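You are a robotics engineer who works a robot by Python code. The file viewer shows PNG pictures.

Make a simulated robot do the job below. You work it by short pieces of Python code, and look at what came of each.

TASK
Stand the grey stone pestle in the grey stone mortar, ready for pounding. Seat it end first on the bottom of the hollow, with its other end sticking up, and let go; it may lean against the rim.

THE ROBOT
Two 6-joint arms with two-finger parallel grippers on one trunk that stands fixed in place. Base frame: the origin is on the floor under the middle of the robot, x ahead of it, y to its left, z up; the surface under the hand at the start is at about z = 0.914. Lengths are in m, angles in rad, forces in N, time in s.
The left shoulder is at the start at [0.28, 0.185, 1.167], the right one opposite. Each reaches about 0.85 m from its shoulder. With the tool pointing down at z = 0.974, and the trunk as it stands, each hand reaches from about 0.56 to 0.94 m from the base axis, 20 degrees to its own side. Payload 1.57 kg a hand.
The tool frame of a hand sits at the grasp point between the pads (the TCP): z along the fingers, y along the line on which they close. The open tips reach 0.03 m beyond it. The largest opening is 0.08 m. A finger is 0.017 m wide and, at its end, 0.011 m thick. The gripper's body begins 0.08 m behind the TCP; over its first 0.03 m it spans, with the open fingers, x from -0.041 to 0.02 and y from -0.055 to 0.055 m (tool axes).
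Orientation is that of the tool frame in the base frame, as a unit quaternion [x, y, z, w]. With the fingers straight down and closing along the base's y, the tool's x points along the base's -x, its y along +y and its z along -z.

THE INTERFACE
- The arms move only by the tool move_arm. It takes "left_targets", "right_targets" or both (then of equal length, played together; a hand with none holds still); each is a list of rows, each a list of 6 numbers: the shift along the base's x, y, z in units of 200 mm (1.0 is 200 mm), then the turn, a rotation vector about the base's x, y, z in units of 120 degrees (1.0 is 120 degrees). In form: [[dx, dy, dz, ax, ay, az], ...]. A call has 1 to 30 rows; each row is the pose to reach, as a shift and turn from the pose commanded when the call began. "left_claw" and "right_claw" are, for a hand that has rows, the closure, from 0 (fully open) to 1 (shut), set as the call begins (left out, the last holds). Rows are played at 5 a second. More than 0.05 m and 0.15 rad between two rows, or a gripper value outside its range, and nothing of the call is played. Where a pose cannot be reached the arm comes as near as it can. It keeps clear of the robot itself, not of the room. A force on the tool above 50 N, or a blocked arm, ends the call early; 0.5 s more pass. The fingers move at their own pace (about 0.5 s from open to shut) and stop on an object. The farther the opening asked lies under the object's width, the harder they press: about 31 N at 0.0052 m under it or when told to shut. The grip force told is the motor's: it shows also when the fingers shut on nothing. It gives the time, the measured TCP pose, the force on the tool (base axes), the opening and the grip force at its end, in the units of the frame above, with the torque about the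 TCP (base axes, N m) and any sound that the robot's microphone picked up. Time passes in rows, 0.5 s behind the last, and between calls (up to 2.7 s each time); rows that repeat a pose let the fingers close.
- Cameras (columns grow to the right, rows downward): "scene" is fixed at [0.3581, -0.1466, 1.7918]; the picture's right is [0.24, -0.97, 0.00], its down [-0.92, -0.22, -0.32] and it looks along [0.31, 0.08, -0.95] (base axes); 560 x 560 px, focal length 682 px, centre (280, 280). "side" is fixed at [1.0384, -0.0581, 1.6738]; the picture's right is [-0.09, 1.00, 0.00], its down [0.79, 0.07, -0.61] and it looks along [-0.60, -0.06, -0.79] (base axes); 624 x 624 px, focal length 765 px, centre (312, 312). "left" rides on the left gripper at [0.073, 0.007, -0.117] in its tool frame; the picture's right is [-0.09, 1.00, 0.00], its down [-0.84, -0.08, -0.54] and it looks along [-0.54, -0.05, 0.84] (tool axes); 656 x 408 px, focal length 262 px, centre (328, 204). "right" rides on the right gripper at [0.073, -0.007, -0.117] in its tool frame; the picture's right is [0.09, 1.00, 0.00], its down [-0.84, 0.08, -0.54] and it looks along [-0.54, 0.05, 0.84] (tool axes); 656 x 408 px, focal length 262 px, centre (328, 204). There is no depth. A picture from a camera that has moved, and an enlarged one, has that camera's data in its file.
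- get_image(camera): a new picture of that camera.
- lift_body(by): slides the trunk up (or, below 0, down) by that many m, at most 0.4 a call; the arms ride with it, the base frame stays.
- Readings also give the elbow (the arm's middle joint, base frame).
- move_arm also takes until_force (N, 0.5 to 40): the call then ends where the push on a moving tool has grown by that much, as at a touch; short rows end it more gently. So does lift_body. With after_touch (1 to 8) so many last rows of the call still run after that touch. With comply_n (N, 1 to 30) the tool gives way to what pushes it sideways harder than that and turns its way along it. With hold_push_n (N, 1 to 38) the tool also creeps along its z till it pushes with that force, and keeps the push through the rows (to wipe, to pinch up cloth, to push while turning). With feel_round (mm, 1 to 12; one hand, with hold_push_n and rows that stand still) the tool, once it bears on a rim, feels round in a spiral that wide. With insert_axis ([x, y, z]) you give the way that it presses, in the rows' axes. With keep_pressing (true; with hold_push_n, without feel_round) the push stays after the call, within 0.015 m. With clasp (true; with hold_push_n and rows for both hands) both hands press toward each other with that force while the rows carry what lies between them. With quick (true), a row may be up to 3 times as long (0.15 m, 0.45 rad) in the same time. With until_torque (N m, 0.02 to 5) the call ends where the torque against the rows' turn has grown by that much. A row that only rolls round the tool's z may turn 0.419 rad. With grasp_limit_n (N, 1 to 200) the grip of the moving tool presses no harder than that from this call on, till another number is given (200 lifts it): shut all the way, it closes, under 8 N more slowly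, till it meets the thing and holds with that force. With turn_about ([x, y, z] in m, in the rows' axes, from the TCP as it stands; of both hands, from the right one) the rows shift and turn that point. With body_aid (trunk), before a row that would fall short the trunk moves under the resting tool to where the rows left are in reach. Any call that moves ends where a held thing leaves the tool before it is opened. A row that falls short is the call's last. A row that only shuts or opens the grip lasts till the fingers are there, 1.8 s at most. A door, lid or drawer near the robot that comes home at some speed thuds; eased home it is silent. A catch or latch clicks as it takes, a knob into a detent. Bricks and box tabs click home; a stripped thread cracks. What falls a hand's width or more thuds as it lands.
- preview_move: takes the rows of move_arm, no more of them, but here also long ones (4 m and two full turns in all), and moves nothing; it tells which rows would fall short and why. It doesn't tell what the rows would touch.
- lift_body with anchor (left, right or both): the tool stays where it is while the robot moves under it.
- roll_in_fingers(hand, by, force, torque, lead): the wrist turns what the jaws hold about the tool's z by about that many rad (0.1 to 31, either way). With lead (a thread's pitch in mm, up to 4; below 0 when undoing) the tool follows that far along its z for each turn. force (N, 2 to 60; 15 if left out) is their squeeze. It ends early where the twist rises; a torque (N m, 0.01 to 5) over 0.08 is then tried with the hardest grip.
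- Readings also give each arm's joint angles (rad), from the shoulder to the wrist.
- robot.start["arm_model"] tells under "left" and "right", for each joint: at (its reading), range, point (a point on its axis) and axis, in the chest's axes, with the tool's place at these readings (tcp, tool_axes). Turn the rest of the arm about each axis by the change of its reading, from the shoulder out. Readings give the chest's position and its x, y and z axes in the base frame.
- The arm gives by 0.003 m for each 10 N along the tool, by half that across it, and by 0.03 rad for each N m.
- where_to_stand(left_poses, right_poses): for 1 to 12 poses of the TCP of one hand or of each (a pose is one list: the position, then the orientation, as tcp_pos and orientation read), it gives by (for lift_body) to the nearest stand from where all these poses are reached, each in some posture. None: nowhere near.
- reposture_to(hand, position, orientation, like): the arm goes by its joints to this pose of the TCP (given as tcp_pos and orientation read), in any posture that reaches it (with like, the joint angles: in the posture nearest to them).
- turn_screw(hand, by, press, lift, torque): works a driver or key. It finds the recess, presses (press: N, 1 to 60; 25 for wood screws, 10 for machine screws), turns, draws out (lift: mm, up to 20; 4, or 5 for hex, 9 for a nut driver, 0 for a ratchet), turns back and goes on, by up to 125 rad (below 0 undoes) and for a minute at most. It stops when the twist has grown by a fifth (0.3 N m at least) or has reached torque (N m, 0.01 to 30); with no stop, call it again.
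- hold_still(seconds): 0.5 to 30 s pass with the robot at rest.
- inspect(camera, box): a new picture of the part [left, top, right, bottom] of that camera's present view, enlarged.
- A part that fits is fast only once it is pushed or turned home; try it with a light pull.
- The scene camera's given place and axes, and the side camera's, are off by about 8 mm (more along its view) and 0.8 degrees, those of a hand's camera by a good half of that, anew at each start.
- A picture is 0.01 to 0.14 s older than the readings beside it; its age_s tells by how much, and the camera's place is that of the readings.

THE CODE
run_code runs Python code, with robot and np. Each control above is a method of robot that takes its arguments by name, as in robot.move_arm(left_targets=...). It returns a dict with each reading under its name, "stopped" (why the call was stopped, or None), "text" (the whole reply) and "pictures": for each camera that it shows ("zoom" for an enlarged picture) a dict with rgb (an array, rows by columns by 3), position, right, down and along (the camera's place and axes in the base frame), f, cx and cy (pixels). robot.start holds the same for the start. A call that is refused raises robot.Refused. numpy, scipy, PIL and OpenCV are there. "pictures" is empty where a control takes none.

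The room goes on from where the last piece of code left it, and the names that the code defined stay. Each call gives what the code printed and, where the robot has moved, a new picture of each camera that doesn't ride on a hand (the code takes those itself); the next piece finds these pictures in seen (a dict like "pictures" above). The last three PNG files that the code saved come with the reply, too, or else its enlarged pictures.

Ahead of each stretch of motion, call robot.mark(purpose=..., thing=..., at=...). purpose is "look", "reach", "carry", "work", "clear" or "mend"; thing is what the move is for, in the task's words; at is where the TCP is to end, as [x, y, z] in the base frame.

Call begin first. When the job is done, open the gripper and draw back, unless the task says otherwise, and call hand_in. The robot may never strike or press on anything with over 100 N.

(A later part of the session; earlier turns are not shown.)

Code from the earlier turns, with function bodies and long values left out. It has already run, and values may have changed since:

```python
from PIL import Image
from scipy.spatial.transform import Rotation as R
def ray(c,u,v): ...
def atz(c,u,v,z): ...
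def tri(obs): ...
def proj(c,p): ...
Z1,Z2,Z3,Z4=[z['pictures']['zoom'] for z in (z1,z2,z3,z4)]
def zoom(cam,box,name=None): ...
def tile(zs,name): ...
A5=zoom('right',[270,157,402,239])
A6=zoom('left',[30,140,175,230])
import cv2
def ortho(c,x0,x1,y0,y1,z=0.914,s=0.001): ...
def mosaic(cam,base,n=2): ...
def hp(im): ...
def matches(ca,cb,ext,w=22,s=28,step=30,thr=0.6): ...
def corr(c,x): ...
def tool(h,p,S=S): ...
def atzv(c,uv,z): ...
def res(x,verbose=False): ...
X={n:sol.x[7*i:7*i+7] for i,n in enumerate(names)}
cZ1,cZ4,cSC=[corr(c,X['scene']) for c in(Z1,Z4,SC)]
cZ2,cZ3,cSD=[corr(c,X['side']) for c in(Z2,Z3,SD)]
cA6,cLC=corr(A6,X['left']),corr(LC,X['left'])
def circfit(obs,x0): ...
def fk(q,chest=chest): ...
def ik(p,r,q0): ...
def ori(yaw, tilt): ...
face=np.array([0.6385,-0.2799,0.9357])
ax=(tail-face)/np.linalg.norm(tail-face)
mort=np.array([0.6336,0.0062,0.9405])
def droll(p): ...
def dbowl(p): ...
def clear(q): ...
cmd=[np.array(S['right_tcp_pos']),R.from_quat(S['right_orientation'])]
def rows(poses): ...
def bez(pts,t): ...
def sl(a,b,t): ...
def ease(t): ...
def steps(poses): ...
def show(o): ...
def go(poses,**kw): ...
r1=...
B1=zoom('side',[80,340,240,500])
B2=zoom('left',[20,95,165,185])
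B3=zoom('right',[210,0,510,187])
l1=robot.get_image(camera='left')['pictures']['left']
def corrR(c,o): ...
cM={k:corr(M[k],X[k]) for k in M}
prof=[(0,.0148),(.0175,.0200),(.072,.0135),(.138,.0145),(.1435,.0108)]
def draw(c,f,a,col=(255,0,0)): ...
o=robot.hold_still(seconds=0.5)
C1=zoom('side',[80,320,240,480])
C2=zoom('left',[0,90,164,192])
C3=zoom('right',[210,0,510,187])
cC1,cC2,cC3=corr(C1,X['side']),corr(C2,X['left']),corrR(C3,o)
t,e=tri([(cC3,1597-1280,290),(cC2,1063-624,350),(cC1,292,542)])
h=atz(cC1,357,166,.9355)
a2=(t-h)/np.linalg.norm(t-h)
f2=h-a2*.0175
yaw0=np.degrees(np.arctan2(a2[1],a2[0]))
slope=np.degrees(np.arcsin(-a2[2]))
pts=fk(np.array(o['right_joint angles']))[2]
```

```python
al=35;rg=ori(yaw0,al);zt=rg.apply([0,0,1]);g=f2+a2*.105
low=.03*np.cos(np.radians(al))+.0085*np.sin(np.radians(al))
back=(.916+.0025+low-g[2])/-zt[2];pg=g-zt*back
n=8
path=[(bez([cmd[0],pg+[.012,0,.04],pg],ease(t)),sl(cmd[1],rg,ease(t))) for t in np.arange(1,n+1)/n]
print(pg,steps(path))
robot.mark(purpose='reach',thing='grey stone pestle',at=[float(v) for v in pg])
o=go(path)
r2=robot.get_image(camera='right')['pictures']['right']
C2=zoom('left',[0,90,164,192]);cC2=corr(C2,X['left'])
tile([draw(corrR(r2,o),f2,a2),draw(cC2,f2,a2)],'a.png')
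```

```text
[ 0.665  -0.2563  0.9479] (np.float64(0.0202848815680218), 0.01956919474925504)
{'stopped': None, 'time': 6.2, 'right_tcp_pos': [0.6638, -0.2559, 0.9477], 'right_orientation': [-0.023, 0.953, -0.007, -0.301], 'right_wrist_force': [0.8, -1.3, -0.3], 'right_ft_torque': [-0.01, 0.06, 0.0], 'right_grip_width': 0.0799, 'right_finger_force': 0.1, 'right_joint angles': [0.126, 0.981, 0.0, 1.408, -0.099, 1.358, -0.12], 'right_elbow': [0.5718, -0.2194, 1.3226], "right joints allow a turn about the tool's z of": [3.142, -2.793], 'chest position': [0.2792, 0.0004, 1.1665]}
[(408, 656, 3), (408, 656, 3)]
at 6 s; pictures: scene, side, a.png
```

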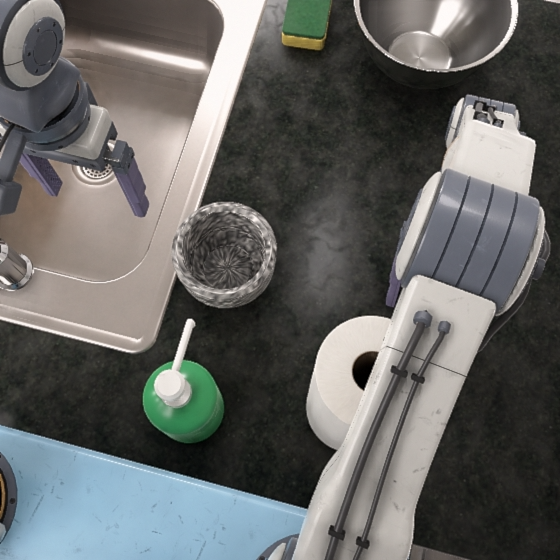

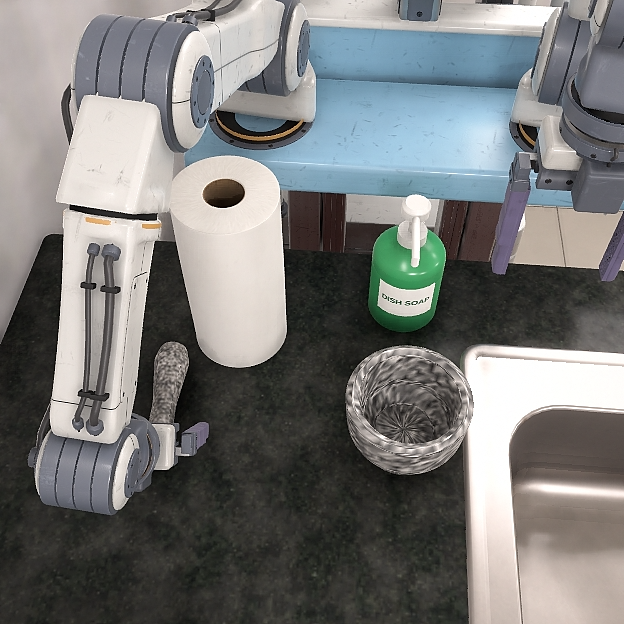

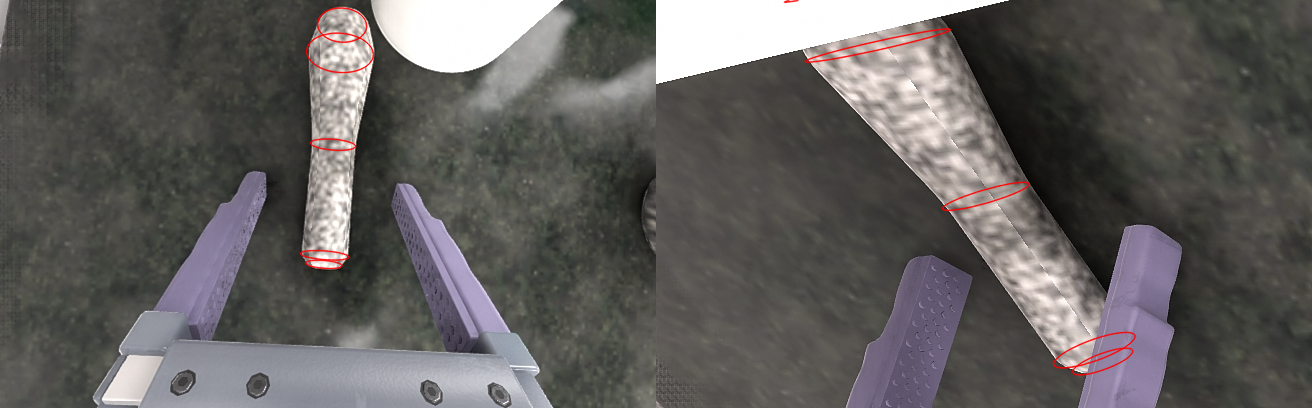

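```python
o=go([tuple(cmd)],right_claw=1.0)
pm,rm=np.array(o['right_tcp_pos']),R.from_quat(o['right_orientation'])
ft=rm.inv().apply(f2-pm);at=rm.inv().apply(a2);print(ft,at)
r3=robot.get_image(camera='right')['pictures']['right']
C2=zoom('left',[0,90,164,192]);cC2=corr(C2,X['left'])
tile([draw(corrR(r3,o),f2,a2),draw(cC2,f2,a2)],'a.png')
YW=105;tl=al-90-slope;rp=ori(YW,tl);pp=mort-rp.apply(ft);above=pp+[0,0,.085];print(pp,rp.apply(at))
def carry(n=26):
    out=[]
    for t in np.arange(1,n+1)/n:
        s=ease(t);u=ease(np.clip((t-.12)/.85,0,1))
        out.append((bez([pg,pg+[0,0,.13],[.70,-.20,1.17],above+[.02,-.09,.015],above],s),ori(yaw0+(YW-yaw0)*u,al+(tl-al)*u)))
    return out
path=carry();print(steps(path));q=np.array(o['right_joint angles'])
for p,r in path:
    q=ik(p,r,q);f=p+r.apply(ft);print(p,f,q.round(2),{k:float(v) for k,v in clear(q).items()},round(droll(f),3))
print(robot.preview_move(right_targets=rows(path+[(pp,rp)]))['text'])
```

```text
{'stopped': None, 'time': 6.9, 'right_tcp_pos': [0.6638, -0.2559, 0.9474], 'right_orientation': [-0.022, 0.953, -0.007, -0.302], 'right_wrist_force': [0.4, 1.1, 1.6], 'right_mean force': [0.07, -0.18, 0.35], 'right_ft_torque': [-0.02, 0.04, -0.01], 'right_grip_width': 0.0264, 'right_finger_force': 30.6, 'right_joint angles': [0.126, 0.983, 0.0, 1.407, -0.099, 1.358, -0.119], 'right_elbow': [0.57, -0.2241, 1.3192], "right joints allow a turn about the tool's z of": [3.142, -2.793], 'chest position': [0.2792, 0.0004, 1.1665]}
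[ 0.0869 -0.0006  0.0751] [-0.8344  0.0009 -0.5512]
[(408, 656, 3), (408, 656, 3)]
[ 0.637  -0.0086  1.0544] [-0.0001 -0.003   1.    ]
(np.float64(0.020220013470618144), 0.1624651899606207)
[ 0.665  -0.2563  0.9502] [ 0.5509 -0.2623  0.9385] [ 0.13  0.98  0.    1.4  -0.1   1.37 -0.12] {'roll': 0.164, 'bowl': 0.166, 'camroll': 0.131} 0.032
[ 0.6651 -0.2562  0.9566] [ 0.5509 -0.2622  0.9449] [ 0.13  0.96  0.    1.41 -0.1   1.38 -0.12] {'roll': 0.165, 'bowl': 0.17, 'camroll': 0.131} 0.032
[ 0.6653 -0.2559  0.9668] [ 0.5511 -0.2618  0.9551] [ 0.13  0.94 -0.    1.41 -0.1   1.4  -0.12] {'roll': 0.165, 'bowl': 0.175, 'camroll': 0.131} 0.032
[ 0.6657 -0.255   0.9801] [ 0.5518 -0.2619  0.9675] [ 0.12  0.91  0.    1.41 -0.1   1.41 -0.13] {'roll': 0.164, 'bowl': 0.183, 'camroll': 0.131} 0.032
[ 0.6666 -0.2532  0.9959] [ 0.5532 -0.2633  0.9804] [ 0.11  0.86 -0.    1.44 -0.11  1.41 -0.15] {'roll': 0.163, 'bowl': 0.195, 'camroll': 0.128} 0.034
[ 0.6678 -0.2503  1.0135] [ 0.5557 -0.2655  0.9933] [ 0.1   0.8   0.    1.48 -0.12  1.39 -0.18] {'roll': 0.16, 'bowl': 0.209, 'camroll': 0.123} 0.037
[ 0.6693 -0.2459  1.0321] [ 0.5597 -0.2679  1.0056] [ 0.08  0.73  0.    1.52 -0.13  1.35 -0.22] {'roll': 0.155, 'bowl': 0.224, 'camroll': 0.119} 0.042
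[ 0.6711 -0.2397  1.051 ] [ 0.5655 -0.2695  1.0168] [ 0.06  0.65  0.    1.58 -0.14  1.31 -0.27] {'roll': 0.15, 'bowl': 0.238, 'camroll': 0.117} 0.047
[ 0.6728 -0.2317  1.0695] [ 0.5731 -0.2697  1.0267] [ 0.05  0.57  0.    1.63 -0.14  1.25 -0.34] {'roll': 0.144, 'bowl': 0.249, 'camroll': 0.117} 0.052
[ 0.6742 -0.2217  1.0868] [ 0.5826 -0.2675  1.0347] [ 0.03  0.48 -0.    1.69 -0.12  1.18 -0.43] {'roll': 0.138, 'bowl': 0.262, 'camroll': 0.118} 0.057
[ 0.675  -0.2097  1.1025] [ 0.5936 -0.2621  1.0408] [ 0.02  0.4   0.    1.75 -0.09  1.11 -0.54] {'roll': 0.134, 'bowl': 0.275, 'camroll': 0.12} 0.062
[ 0.6752 -0.1958  1.1161] [ 0.6055 -0.2529  1.0448] [ 0.01  0.32  0.    1.81 -0.03  1.04 -0.68] {'roll': 0.132, 'bowl': 0.288, 'camroll': 0.122} 0.067
[ 0.6744 -0.1803  1.1273] [ 0.6176 -0.2394  1.0468] [ 0.01  0.26  0.    1.86  0.06  0.97 -0.84] {'roll': 0.131, 'bowl': 0.299, 'camroll': 0.122} 0.072
[ 0.6726 -0.1634  1.136 ] [ 0.6289 -0.2217  1.0471] [ 0.02  0.21  0.    1.91  0.17  0.92 -1.04] {'roll': 0.129, 'bowl': 0.309, 'camroll': 0.12} 0.077
[ 0.6699 -0.1456  1.1422] [ 0.6386 -0.2001  1.046 ] [ 0.04  0.18  0.    1.95  0.32  0.9  -1.26] {'roll': 0.128, 'bowl': 0.316, 'camroll': 0.117} 0.083
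[ 0.6664 -0.1272  1.1461] [ 0.6461 -0.1753  1.0438] [ 0.06  0.17  0.    1.98  0.47  0.91 -1.49] {'roll': 0.127, 'bowl': 0.321, 'camroll': 0.113} 0.091
[ 0.6623 -0.1088  1.1481] [ 0.6509 -0.1485  1.0409] [ 0.07  0.18 -0.    2.    0.6   0.94 -1.7 ] {'roll': 0.126, 'bowl': 0.323, 'camroll': 0.109} 0.101
[ 0.658  -0.0909  1.1486] [ 0.6529 -0.121   1.0378] [ 0.08  0.21  0.    2.    0.72  1.   -1.89] {'roll': 0.125, 'bowl': 0.323, 'camroll': 0.106} 0.113
[ 0.6535 -0.0737  1.1479] [ 0.6525 -0.0939  1.0348] [ 0.08  0.24  0.    2.    0.8   1.06 -2.04] {'roll': 0.126, 'bowl': 0.322, 'camroll': 0.106} 0.125
[ 0.6494 -0.0579  1.1466] [ 0.6501 -0.0687  1.0322] [ 0.08  0.29  0.    1.99  0.86  1.13 -2.15] {'roll': 0.127, 'bowl': 0.32, 'camroll': 0.108} 0.138
[ 0.6456 -0.0438  1.1448] [ 0.6464 -0.0461  1.03  ] [ 0.07  0.34  0.    1.97  0.91  1.2  -2.24] {'roll': 0.13, 'bowl': 0.318, 'camroll': 0.112} 0.15
[ 0.6425 -0.0317  1.1431] [ 0.6424 -0.0271  1.0283] [ 0.05  0.38  0.    1.95  0.93  1.26 -2.3 ] {'roll': 0.134, 'bowl': 0.315, 'camroll': 0.118} 0.161
[ 0.6401 -0.0219  1.1416] [ 0.6385 -0.0121  1.0271] [ 0.04  0.42 -0.    1.93  0.95  1.3  -2.34] {'roll': 0.137, 'bowl': 0.314, 'camroll': 0.124} 0.171
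[ 0.6383 -0.0146  1.1404] [ 0.6356 -0.0014  1.0263] [ 0.03  0.45 -0.    1.91  0.96  1.33 -2.37] {'roll': 0.139, 'bowl': 0.311, 'camroll': 0.129} 0.177
[ 0.6373 -0.0101  1.1396] [0.634  0.0046 1.0258] [ 0.02  0.46 -0.    1.91  0.97  1.34 -2.38] {'roll': 0.141, 'bowl': 0.31, 'camroll': 0.131} 0.181
[ 0.637  -0.0086  1.1394] [0.6336 0.0062 1.0255] [ 0.01  0.46 -0.    1.91  0.97  1.34 -2.38] {'roll': 0.141, 'bowl': 0.311, 'camroll': 0.131} 0.182
every row is in reach
at 7 s; pictures: scene, side, a.png
```

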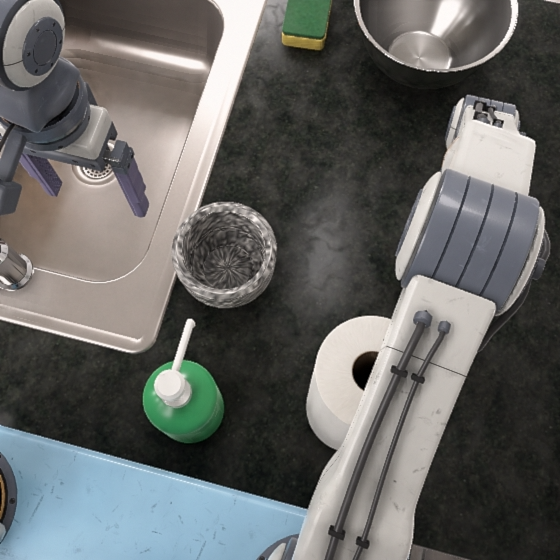

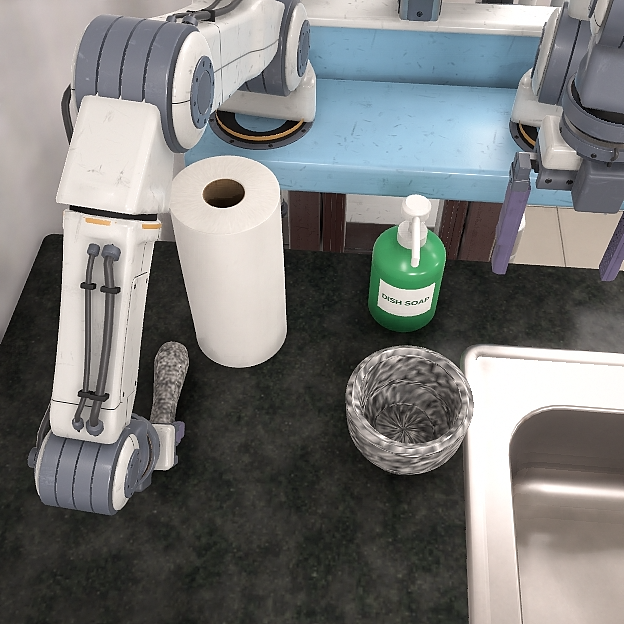

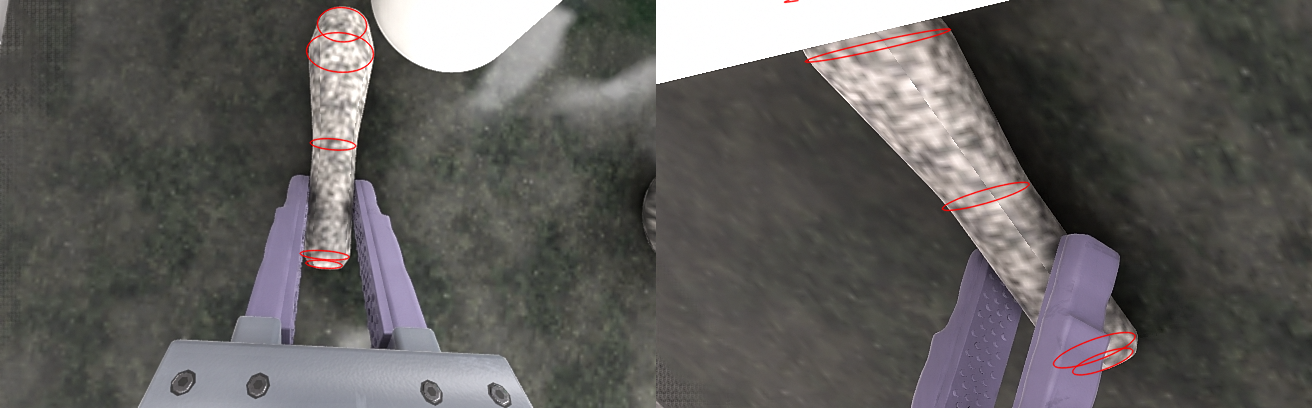

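```python
above=pp+[0,0,.088]
def carry(n=30):
    out=[]
    for t in np.arange(1,n+1)/n:
        s=ease(t);u=ease(np.clip((t-.11)/.87,0,1))
        out.append((bez([pg,pg+[.025,0,.13],[.70,-.20,1.17],above+[.02,-.09,.015],above],s),ori(yaw0+(YW-yaw0)*u,al+(tl-al)*u)))
    return out
path=carry();print(steps(path))
robot.mark(purpose='carry',thing='grey stone pestle',at=[float(v) for v in pp])
o=go(path)
def look(o):
    global D1,D2,D3,D4,pm,rm
    pm,rm=np.array(o['right_tcp_pos']),R.from_quat(o['right_orientation'])
    D1=corr(zoom('side',[290,230,550,490]),X['side']);D2=corr(zoom('scene',[130,140,320,330]),X['scene'])
    D3=corrR(robot.get_image(camera='right')['pictures']['right'],o);D4=corr(zoom('left',[20,60,348,264]),X['left'])
    f=pm+rm.apply(ft);a=rm.apply(at);print('face',f,'axis',a)
    tile([draw(D1,f,a),draw(D2,f,a)],'a.png');tile([draw(D3,f,a),draw(D4,f,a)],'b.png')
look(o)
```

```text
(np.float64(0.017579835759367925), 0.1377081624894598)
{'stopped': None, 'time': 13.2, 'right_tcp_pos': [0.6372, -0.0076, 1.1416], 'right_orientation': [0.697, -0.537, -0.378, -0.288], 'right_wrist_force': [0.1, 0.1, -3.7], 'right_ft_torque': [-0.04, -0.01, 0.02], 'right_grip_width': 0.0264, 'right_finger_force': 31.3, 'right_joint angles': [0.012, 0.452, 0.0, 1.909, 0.974, 1.337, -2.368], 'right_elbow': [0.456, -0.1867, 1.4447], "right joints allow a turn about the tool's z of": [5.236, -0.524], 'chest position': [0.2793, 0.0004, 1.1665]}
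face [0.6334 0.0071 1.0277] axis [ 0.0044 -0.0023  1.    ]
[(624, 624, 3), (560, 560, 3)]
[(408, 656, 3), (408, 656, 3)]
at 13 s; pictures: scene, side, a.png, b.png
```

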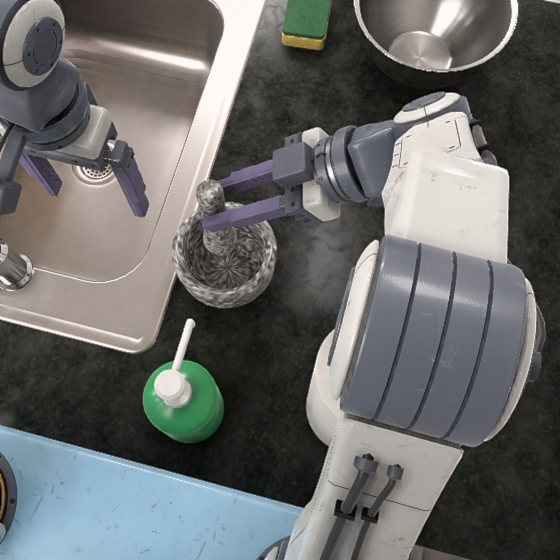

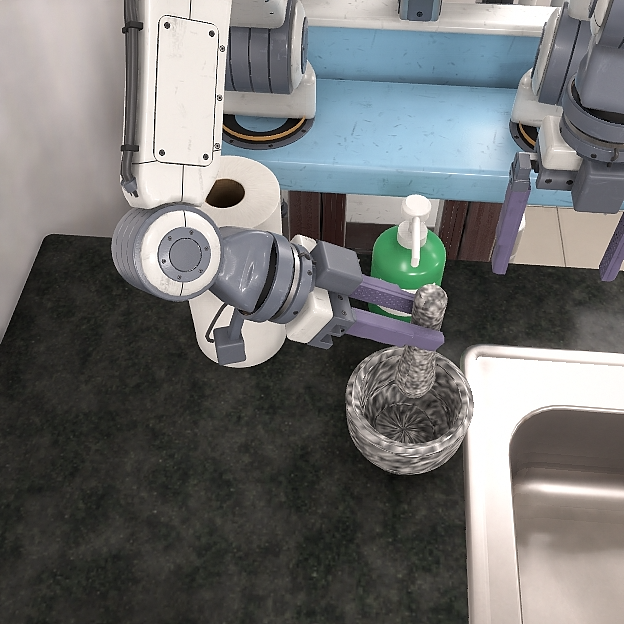

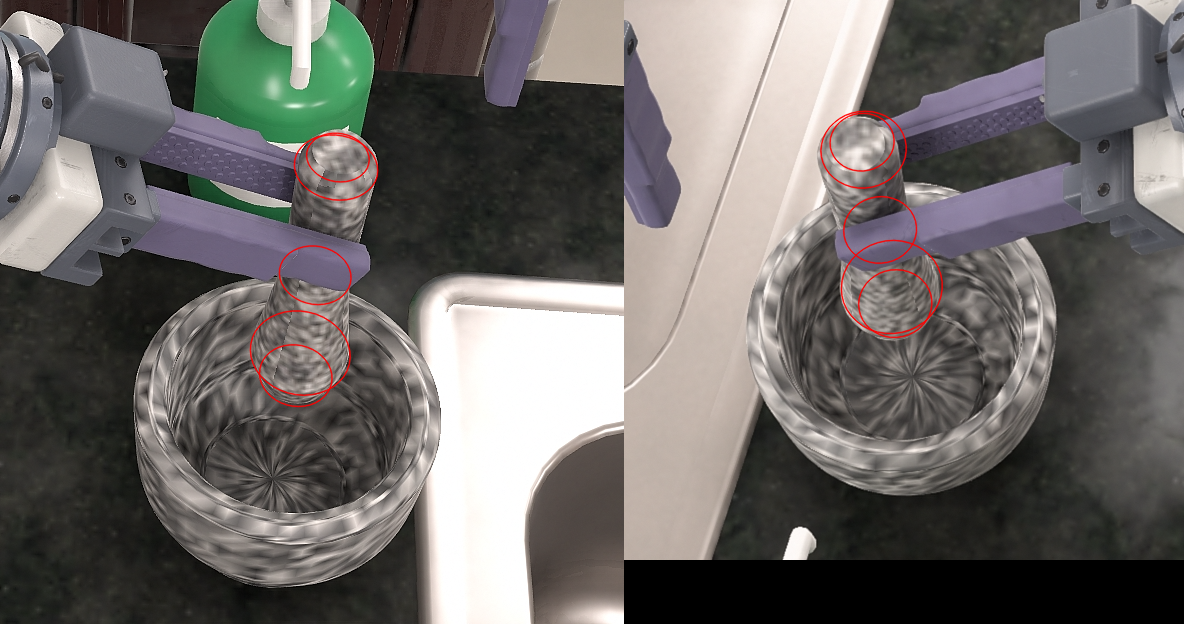

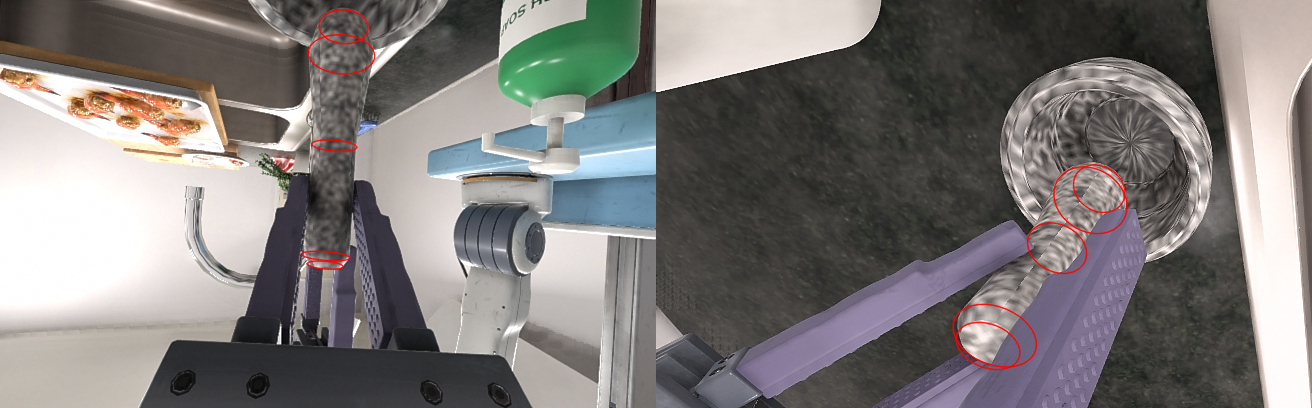

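```python
p0=cmd[0].copy();p1=pp+[0,0,.010]
o=go([(p0+(p1-p0)*ease(t),rp) for t in np.arange(1,7)/6])
o=go([(p1+[0,0,-.002*i],rp) for i in range(1,10)],until_force=3.5)
look(o)
```

```text
{'stopped': None, 'time': 14.9, 'right_tcp_pos': [0.638, -0.0085, 1.0623], 'right_orientation': [0.697, -0.536, -0.378, -0.29], 'right_wrist_force': [0.4, 0.7, -2.6], 'right_ft_torque': [-0.05, -0.01, 0.02], 'right_grip_width': 0.0264, 'right_finger_force': 31.2, 'right_joint angles': [0.01, 0.621, 0.0, 1.957, 1.03, 1.222, -2.559], 'right_elbow': [0.4984, -0.1844, 1.4123], "right joints allow a turn about the tool's z of": [5.585, -0.349], 'chest position': [0.2793, 0.0004, 1.1665]}
{'stopped': "stopped in row 5 (right hand): the force on the tool changed by as much as was asked; the commanded pose now lies on the row's line, as far along as the tool got", 'time': 16.5, 'right_tcp_pos': [0.6363, -0.0074, 1.0586], 'right_orientation': [0.697, -0.537, -0.378, -0.289], 'right_wrist_force': [0.2, -0.9, -1.2], 'right_ft_torque': [-0.02, -0.04, 0.03], 'right_grip_width': 0.0264, 'right_finger_force': 30.6, 'right_joint angles': [0.01, 0.632, 0.0, 1.96, 1.035, 1.215, -2.573], 'right_elbow': [0.5045, -0.1867, 1.4101], "right joints allow a turn about the tool's z of": [5.585, -0.349], 'chest position': [0.2793, 0.0004, 1.1664]}
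face [0.6326 0.0075 0.9447] axis [ 0.0033 -0.0037  1.    ]
[(624, 624, 3), (560, 560, 3)]
[(408, 656, 3), (408, 656, 3)]
at 16 s; pictures: scene, side, a.png, b.png
```

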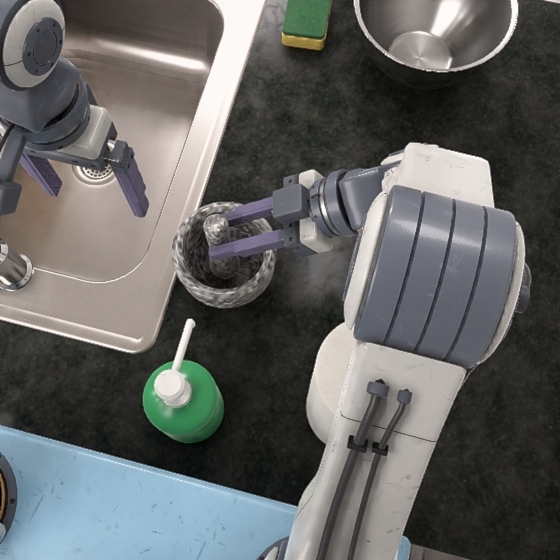

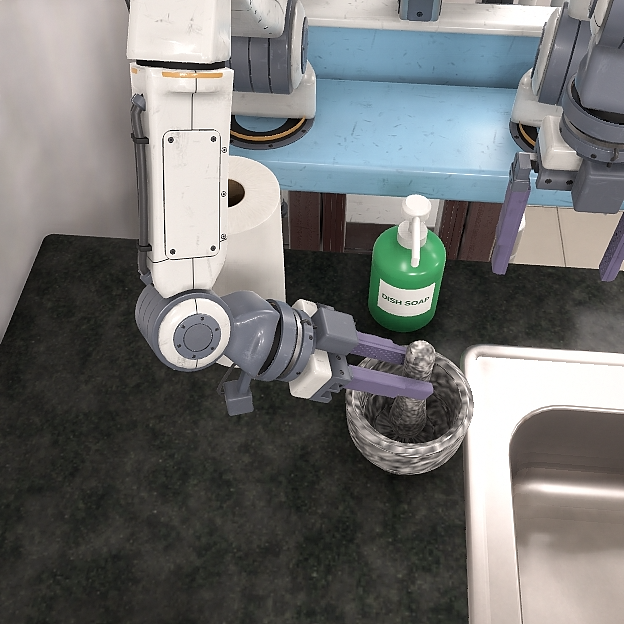

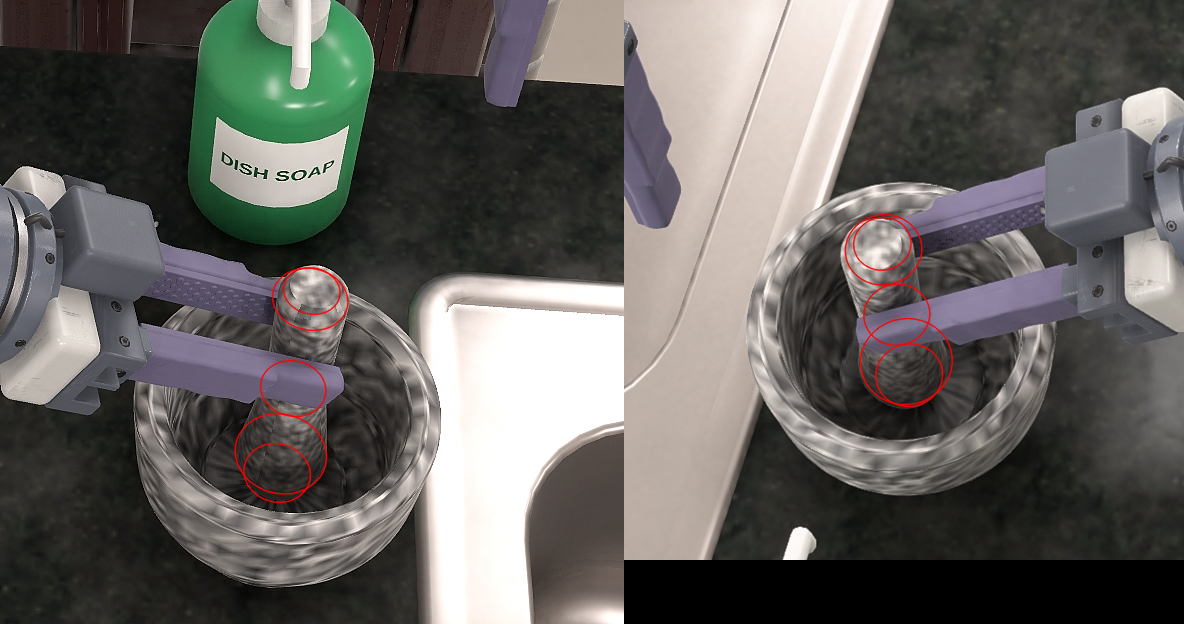

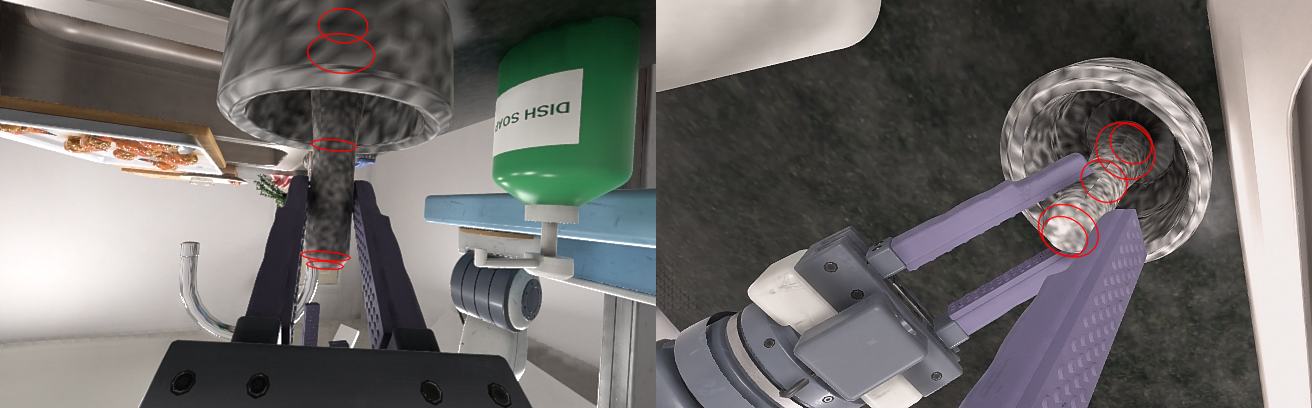

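```python
ims=[Image.fromarray(A6['rgb']).crop((140,10,320,150)).resize((720,560),Image.LANCZOS),Image.fromarray(A5['rgb']).crop((258,10,398,150)).resize((560,560),Image.LANCZOS),Image.fromarray(Z1['rgb']).crop((195,400,355,560)).resize((560,560),Image.LANCZOS)]
tile([dict(rgb=np.array(i)) for i in ims],'a.png')
```

```text
[(560, 720, 3), (560, 560, 3), (560, 560, 3)]
at 16 s; pictures: a.png
```

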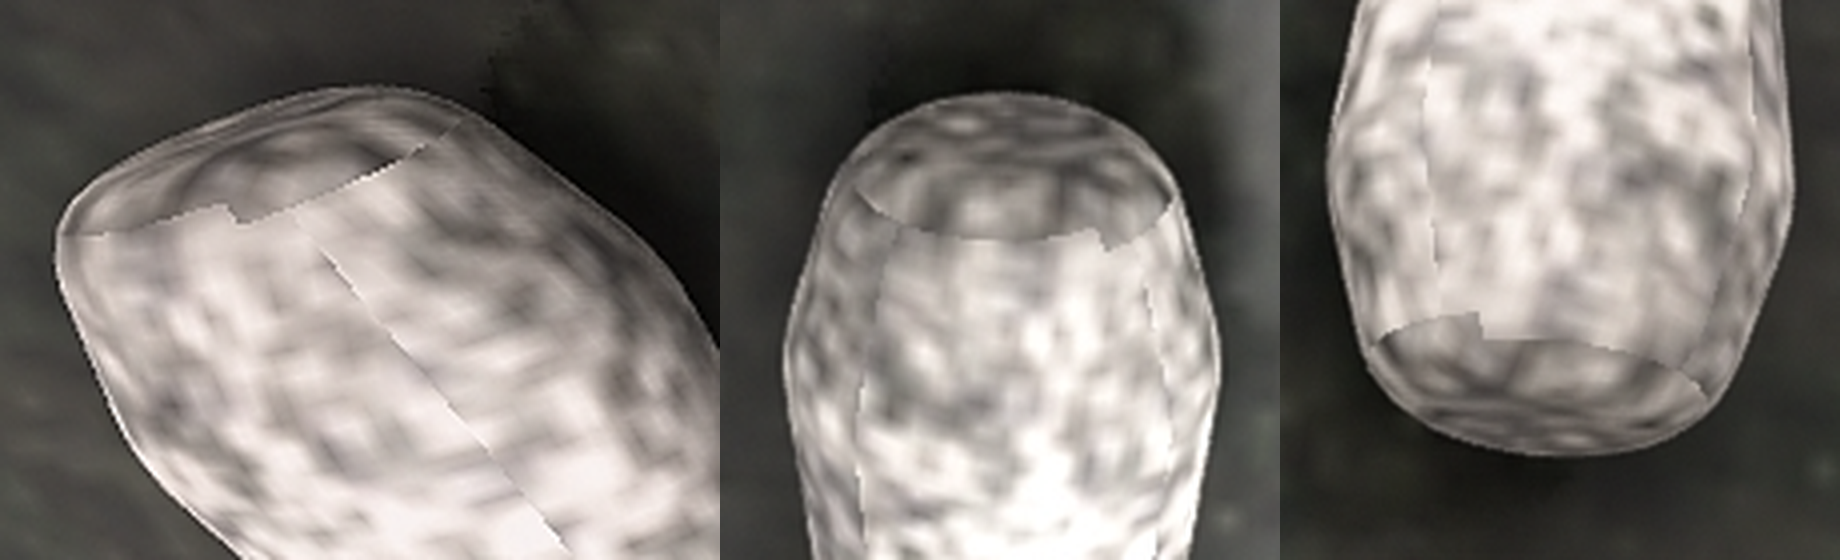

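```python
zt=rp.apply([0,0,1]);out=cmd[0]-zt*.12+[0,0,.02]
robot.mark(purpose='clear',thing='grey stone pestle',at=[float(v) for v in out])
o=go([tuple(cmd)],right_claw=0.0)
look(o)
```

```text
{'stopped': None, 'time': 17.2, 'right_tcp_pos': [0.6364, -0.0072, 1.0587], 'right_orientation': [0.697, -0.537, -0.378, -0.289], 'right_wrist_force': [-0.1, -0.2, -0.4], 'right_mean force': [-0.14, -0.45, -0.61], 'right_ft_torque': [-0.02, 0.0, 0.03], 'right_grip_width': 0.0799, 'right_finger_force': 0.1, 'right_joint angles': [0.01, 0.634, 0.0, 1.958, 1.035, 1.213, -2.571], 'right_elbow': [0.5045, -0.1867, 1.4101], "right joints allow a turn about the tool's z of": [5.585, -0.349], 'chest position': [0.2792, 0.0004, 1.1665]}
face [0.6327 0.0077 0.9448] axis [ 0.0033 -0.0037  1.    ]
[(624, 624, 3), (560, 560, 3)]
[(408, 656, 3), (408, 656, 3)]
at 17 s; pictures: scene, side, a.png, b.png
```

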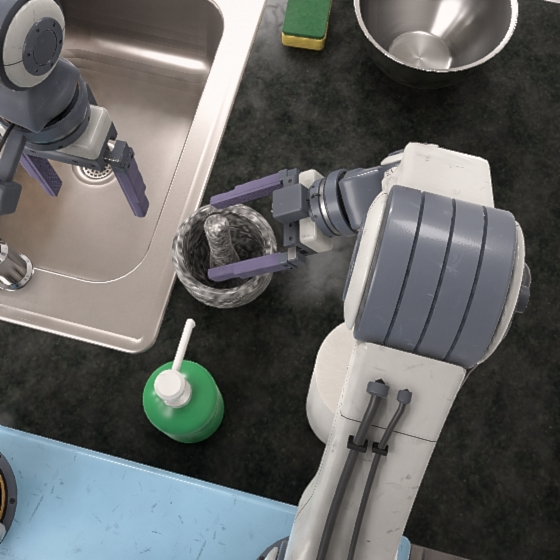

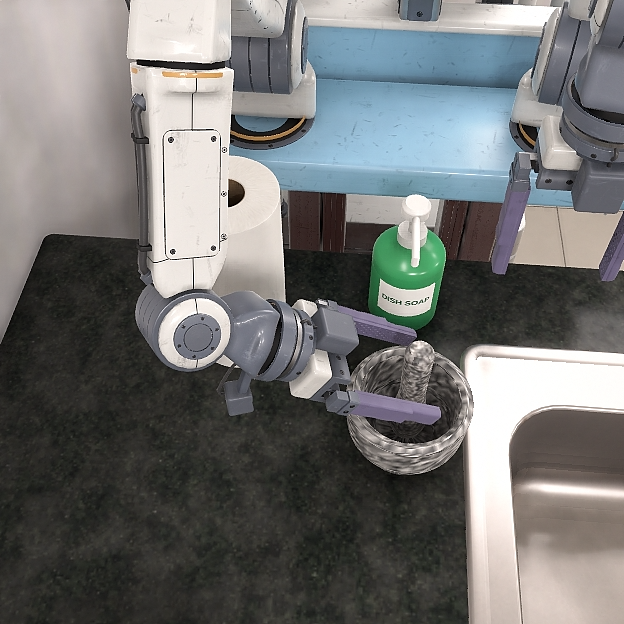

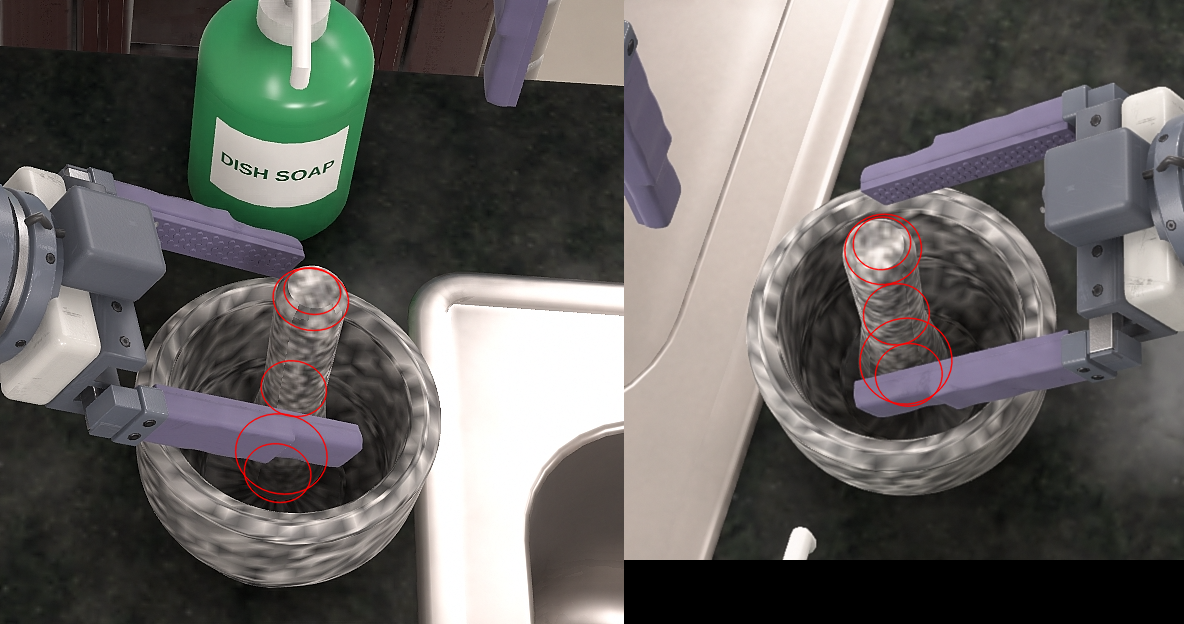

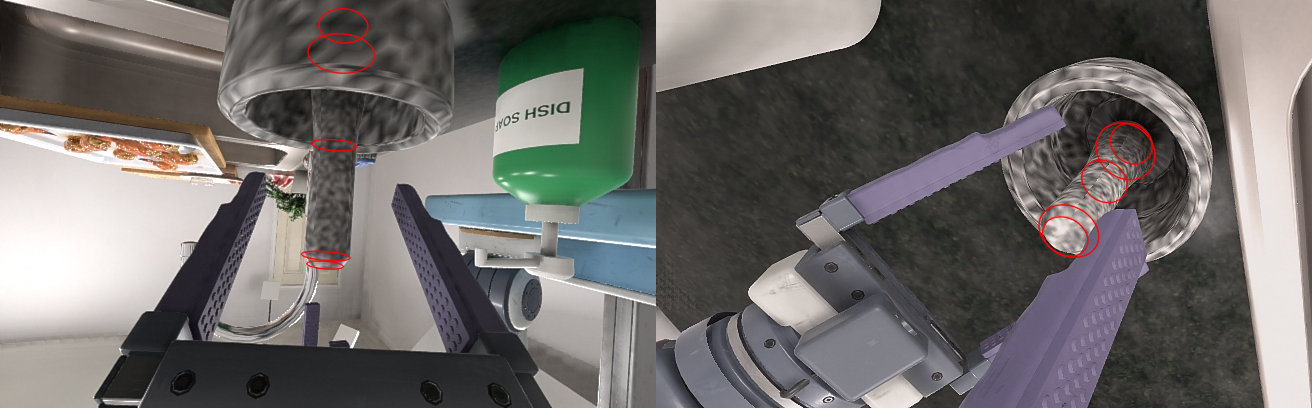

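```python
p0=cmd[0].copy();r_=cmd[1];out=p0-zt*.14+[0,0,.02]
robot.mark(purpose='clear',thing='grey stone pestle',at=[float(v) for v in out])
print(out,out-zt*.225)
fz,az=pm+rm.apply(ft),rm.apply(at)
o=go([(p0+(out-p0)*ease(t),r_) for t in np.arange(1,9)/8])
E1=corr(zoom('side',[320,310,500,490]),X['side']);E2=corr(zoom('scene',[155,180,295,320]),X['scene'])
E3=robot.get_image(camera='right')['pictures']['right'];E4=zoom('left',[130,70,360,213])
tile([E1,E2],'a.png');tile([E3,E4],'b.png');print(o['text'][-300:])
```

```text
[ 0.6666 -0.1205  1.1554] [ 0.7153 -0.3021  1.2789]
{'stopped': None, 'time': 19.2, 'right_tcp_pos': [0.6665, -0.1209, 1.1541], 'right_orientation': [0.697, -0.537, -0.377, -0.289], 'right_wrist_force': [-0.1, 0.7, -0.3], 'right_ft_torque': [0.01, -0.01, 0.02], 'right_grip_width': 0.0799, 'right_finger_force': 0.0, 'right_joint angles': [0.264, 0.545, 0.0, 1.693, 0.808, 1.562, -2.391], 'right_elbow': [0.475, -0.2365, 1.4295], "right joints allow a turn about the tool's z of": [5.411, -0.524], 'chest position': [0.2792, 0.0004, 1.1665]}
[(624, 624, 3), (560, 560, 3)]
[(408, 656, 3), (408, 656, 3)]
.545, 0.0, 1.693, 0.808, 1.562, -2.391]
right_elbow: [0.475, -0.2365, 1.4295]
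right joints allow a turn about the tool's z of: [5.411, -0.524]
trunk travel left (down, up): [-0.762, 0.228]
chest position: [0.2792, 0.0004, 1.1665]
chest axes: [[1.0, 0.0, -0.0001], [0.0, 1.0, 0.0], [0.0001, 0.0, 1.0]]
at 19 s; pictures: scene, side, a.png, b.png
```

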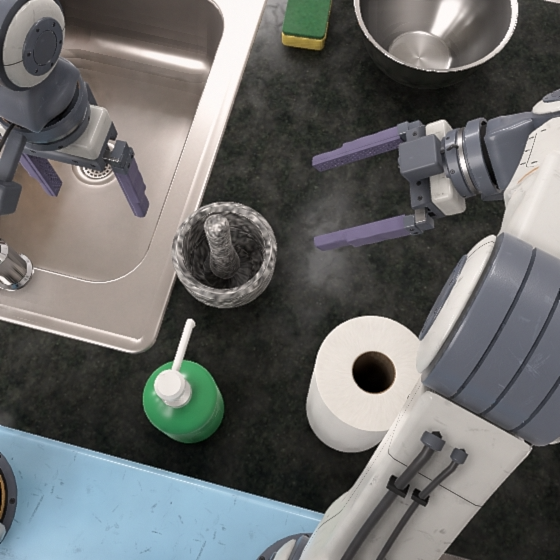

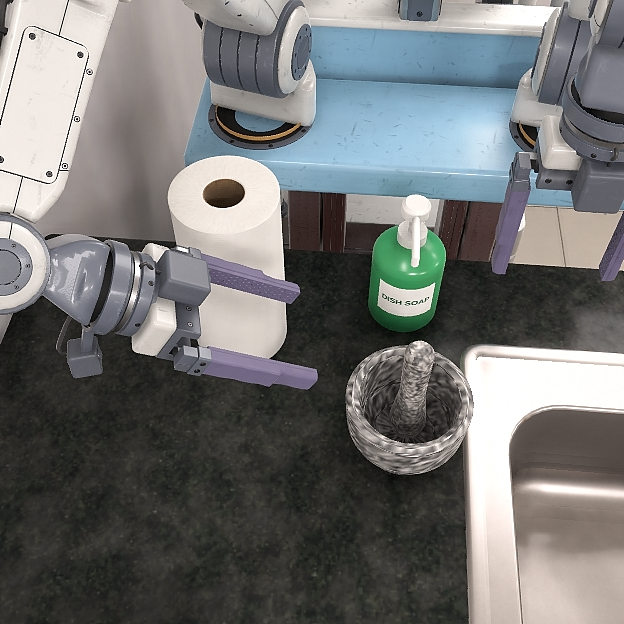

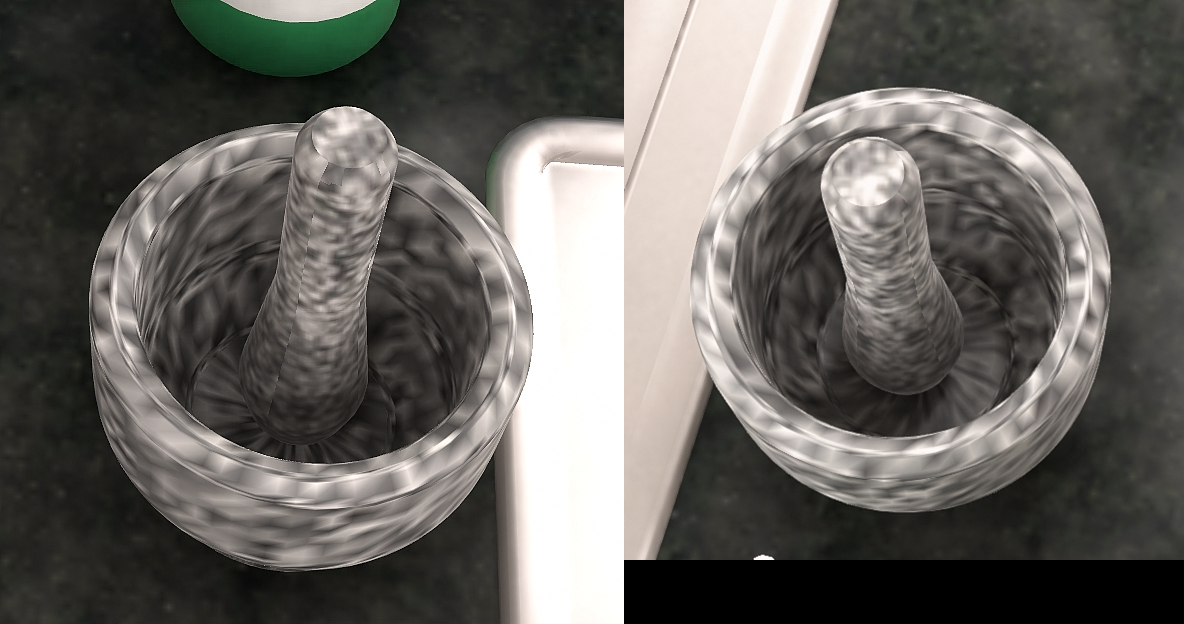

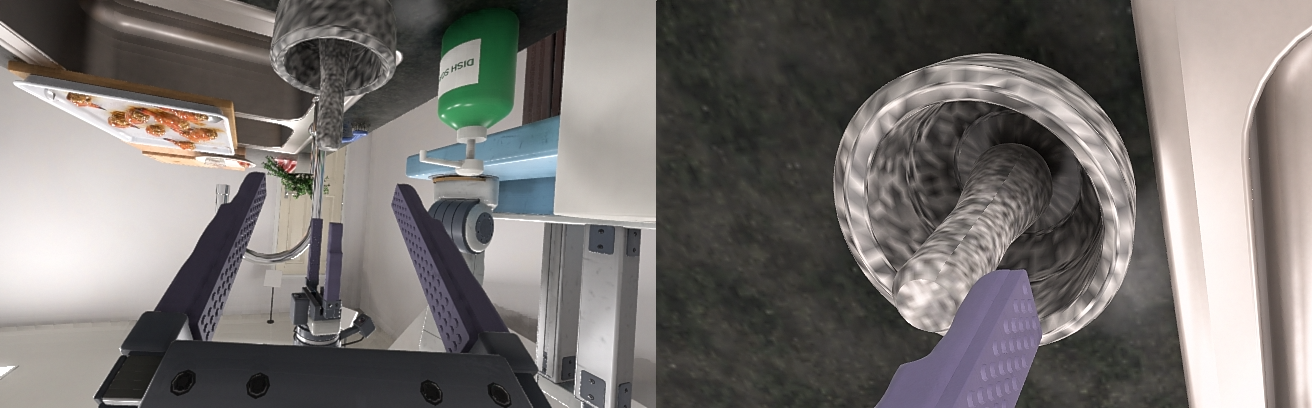

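Request:
hand_in()

```text
Handed in.
```

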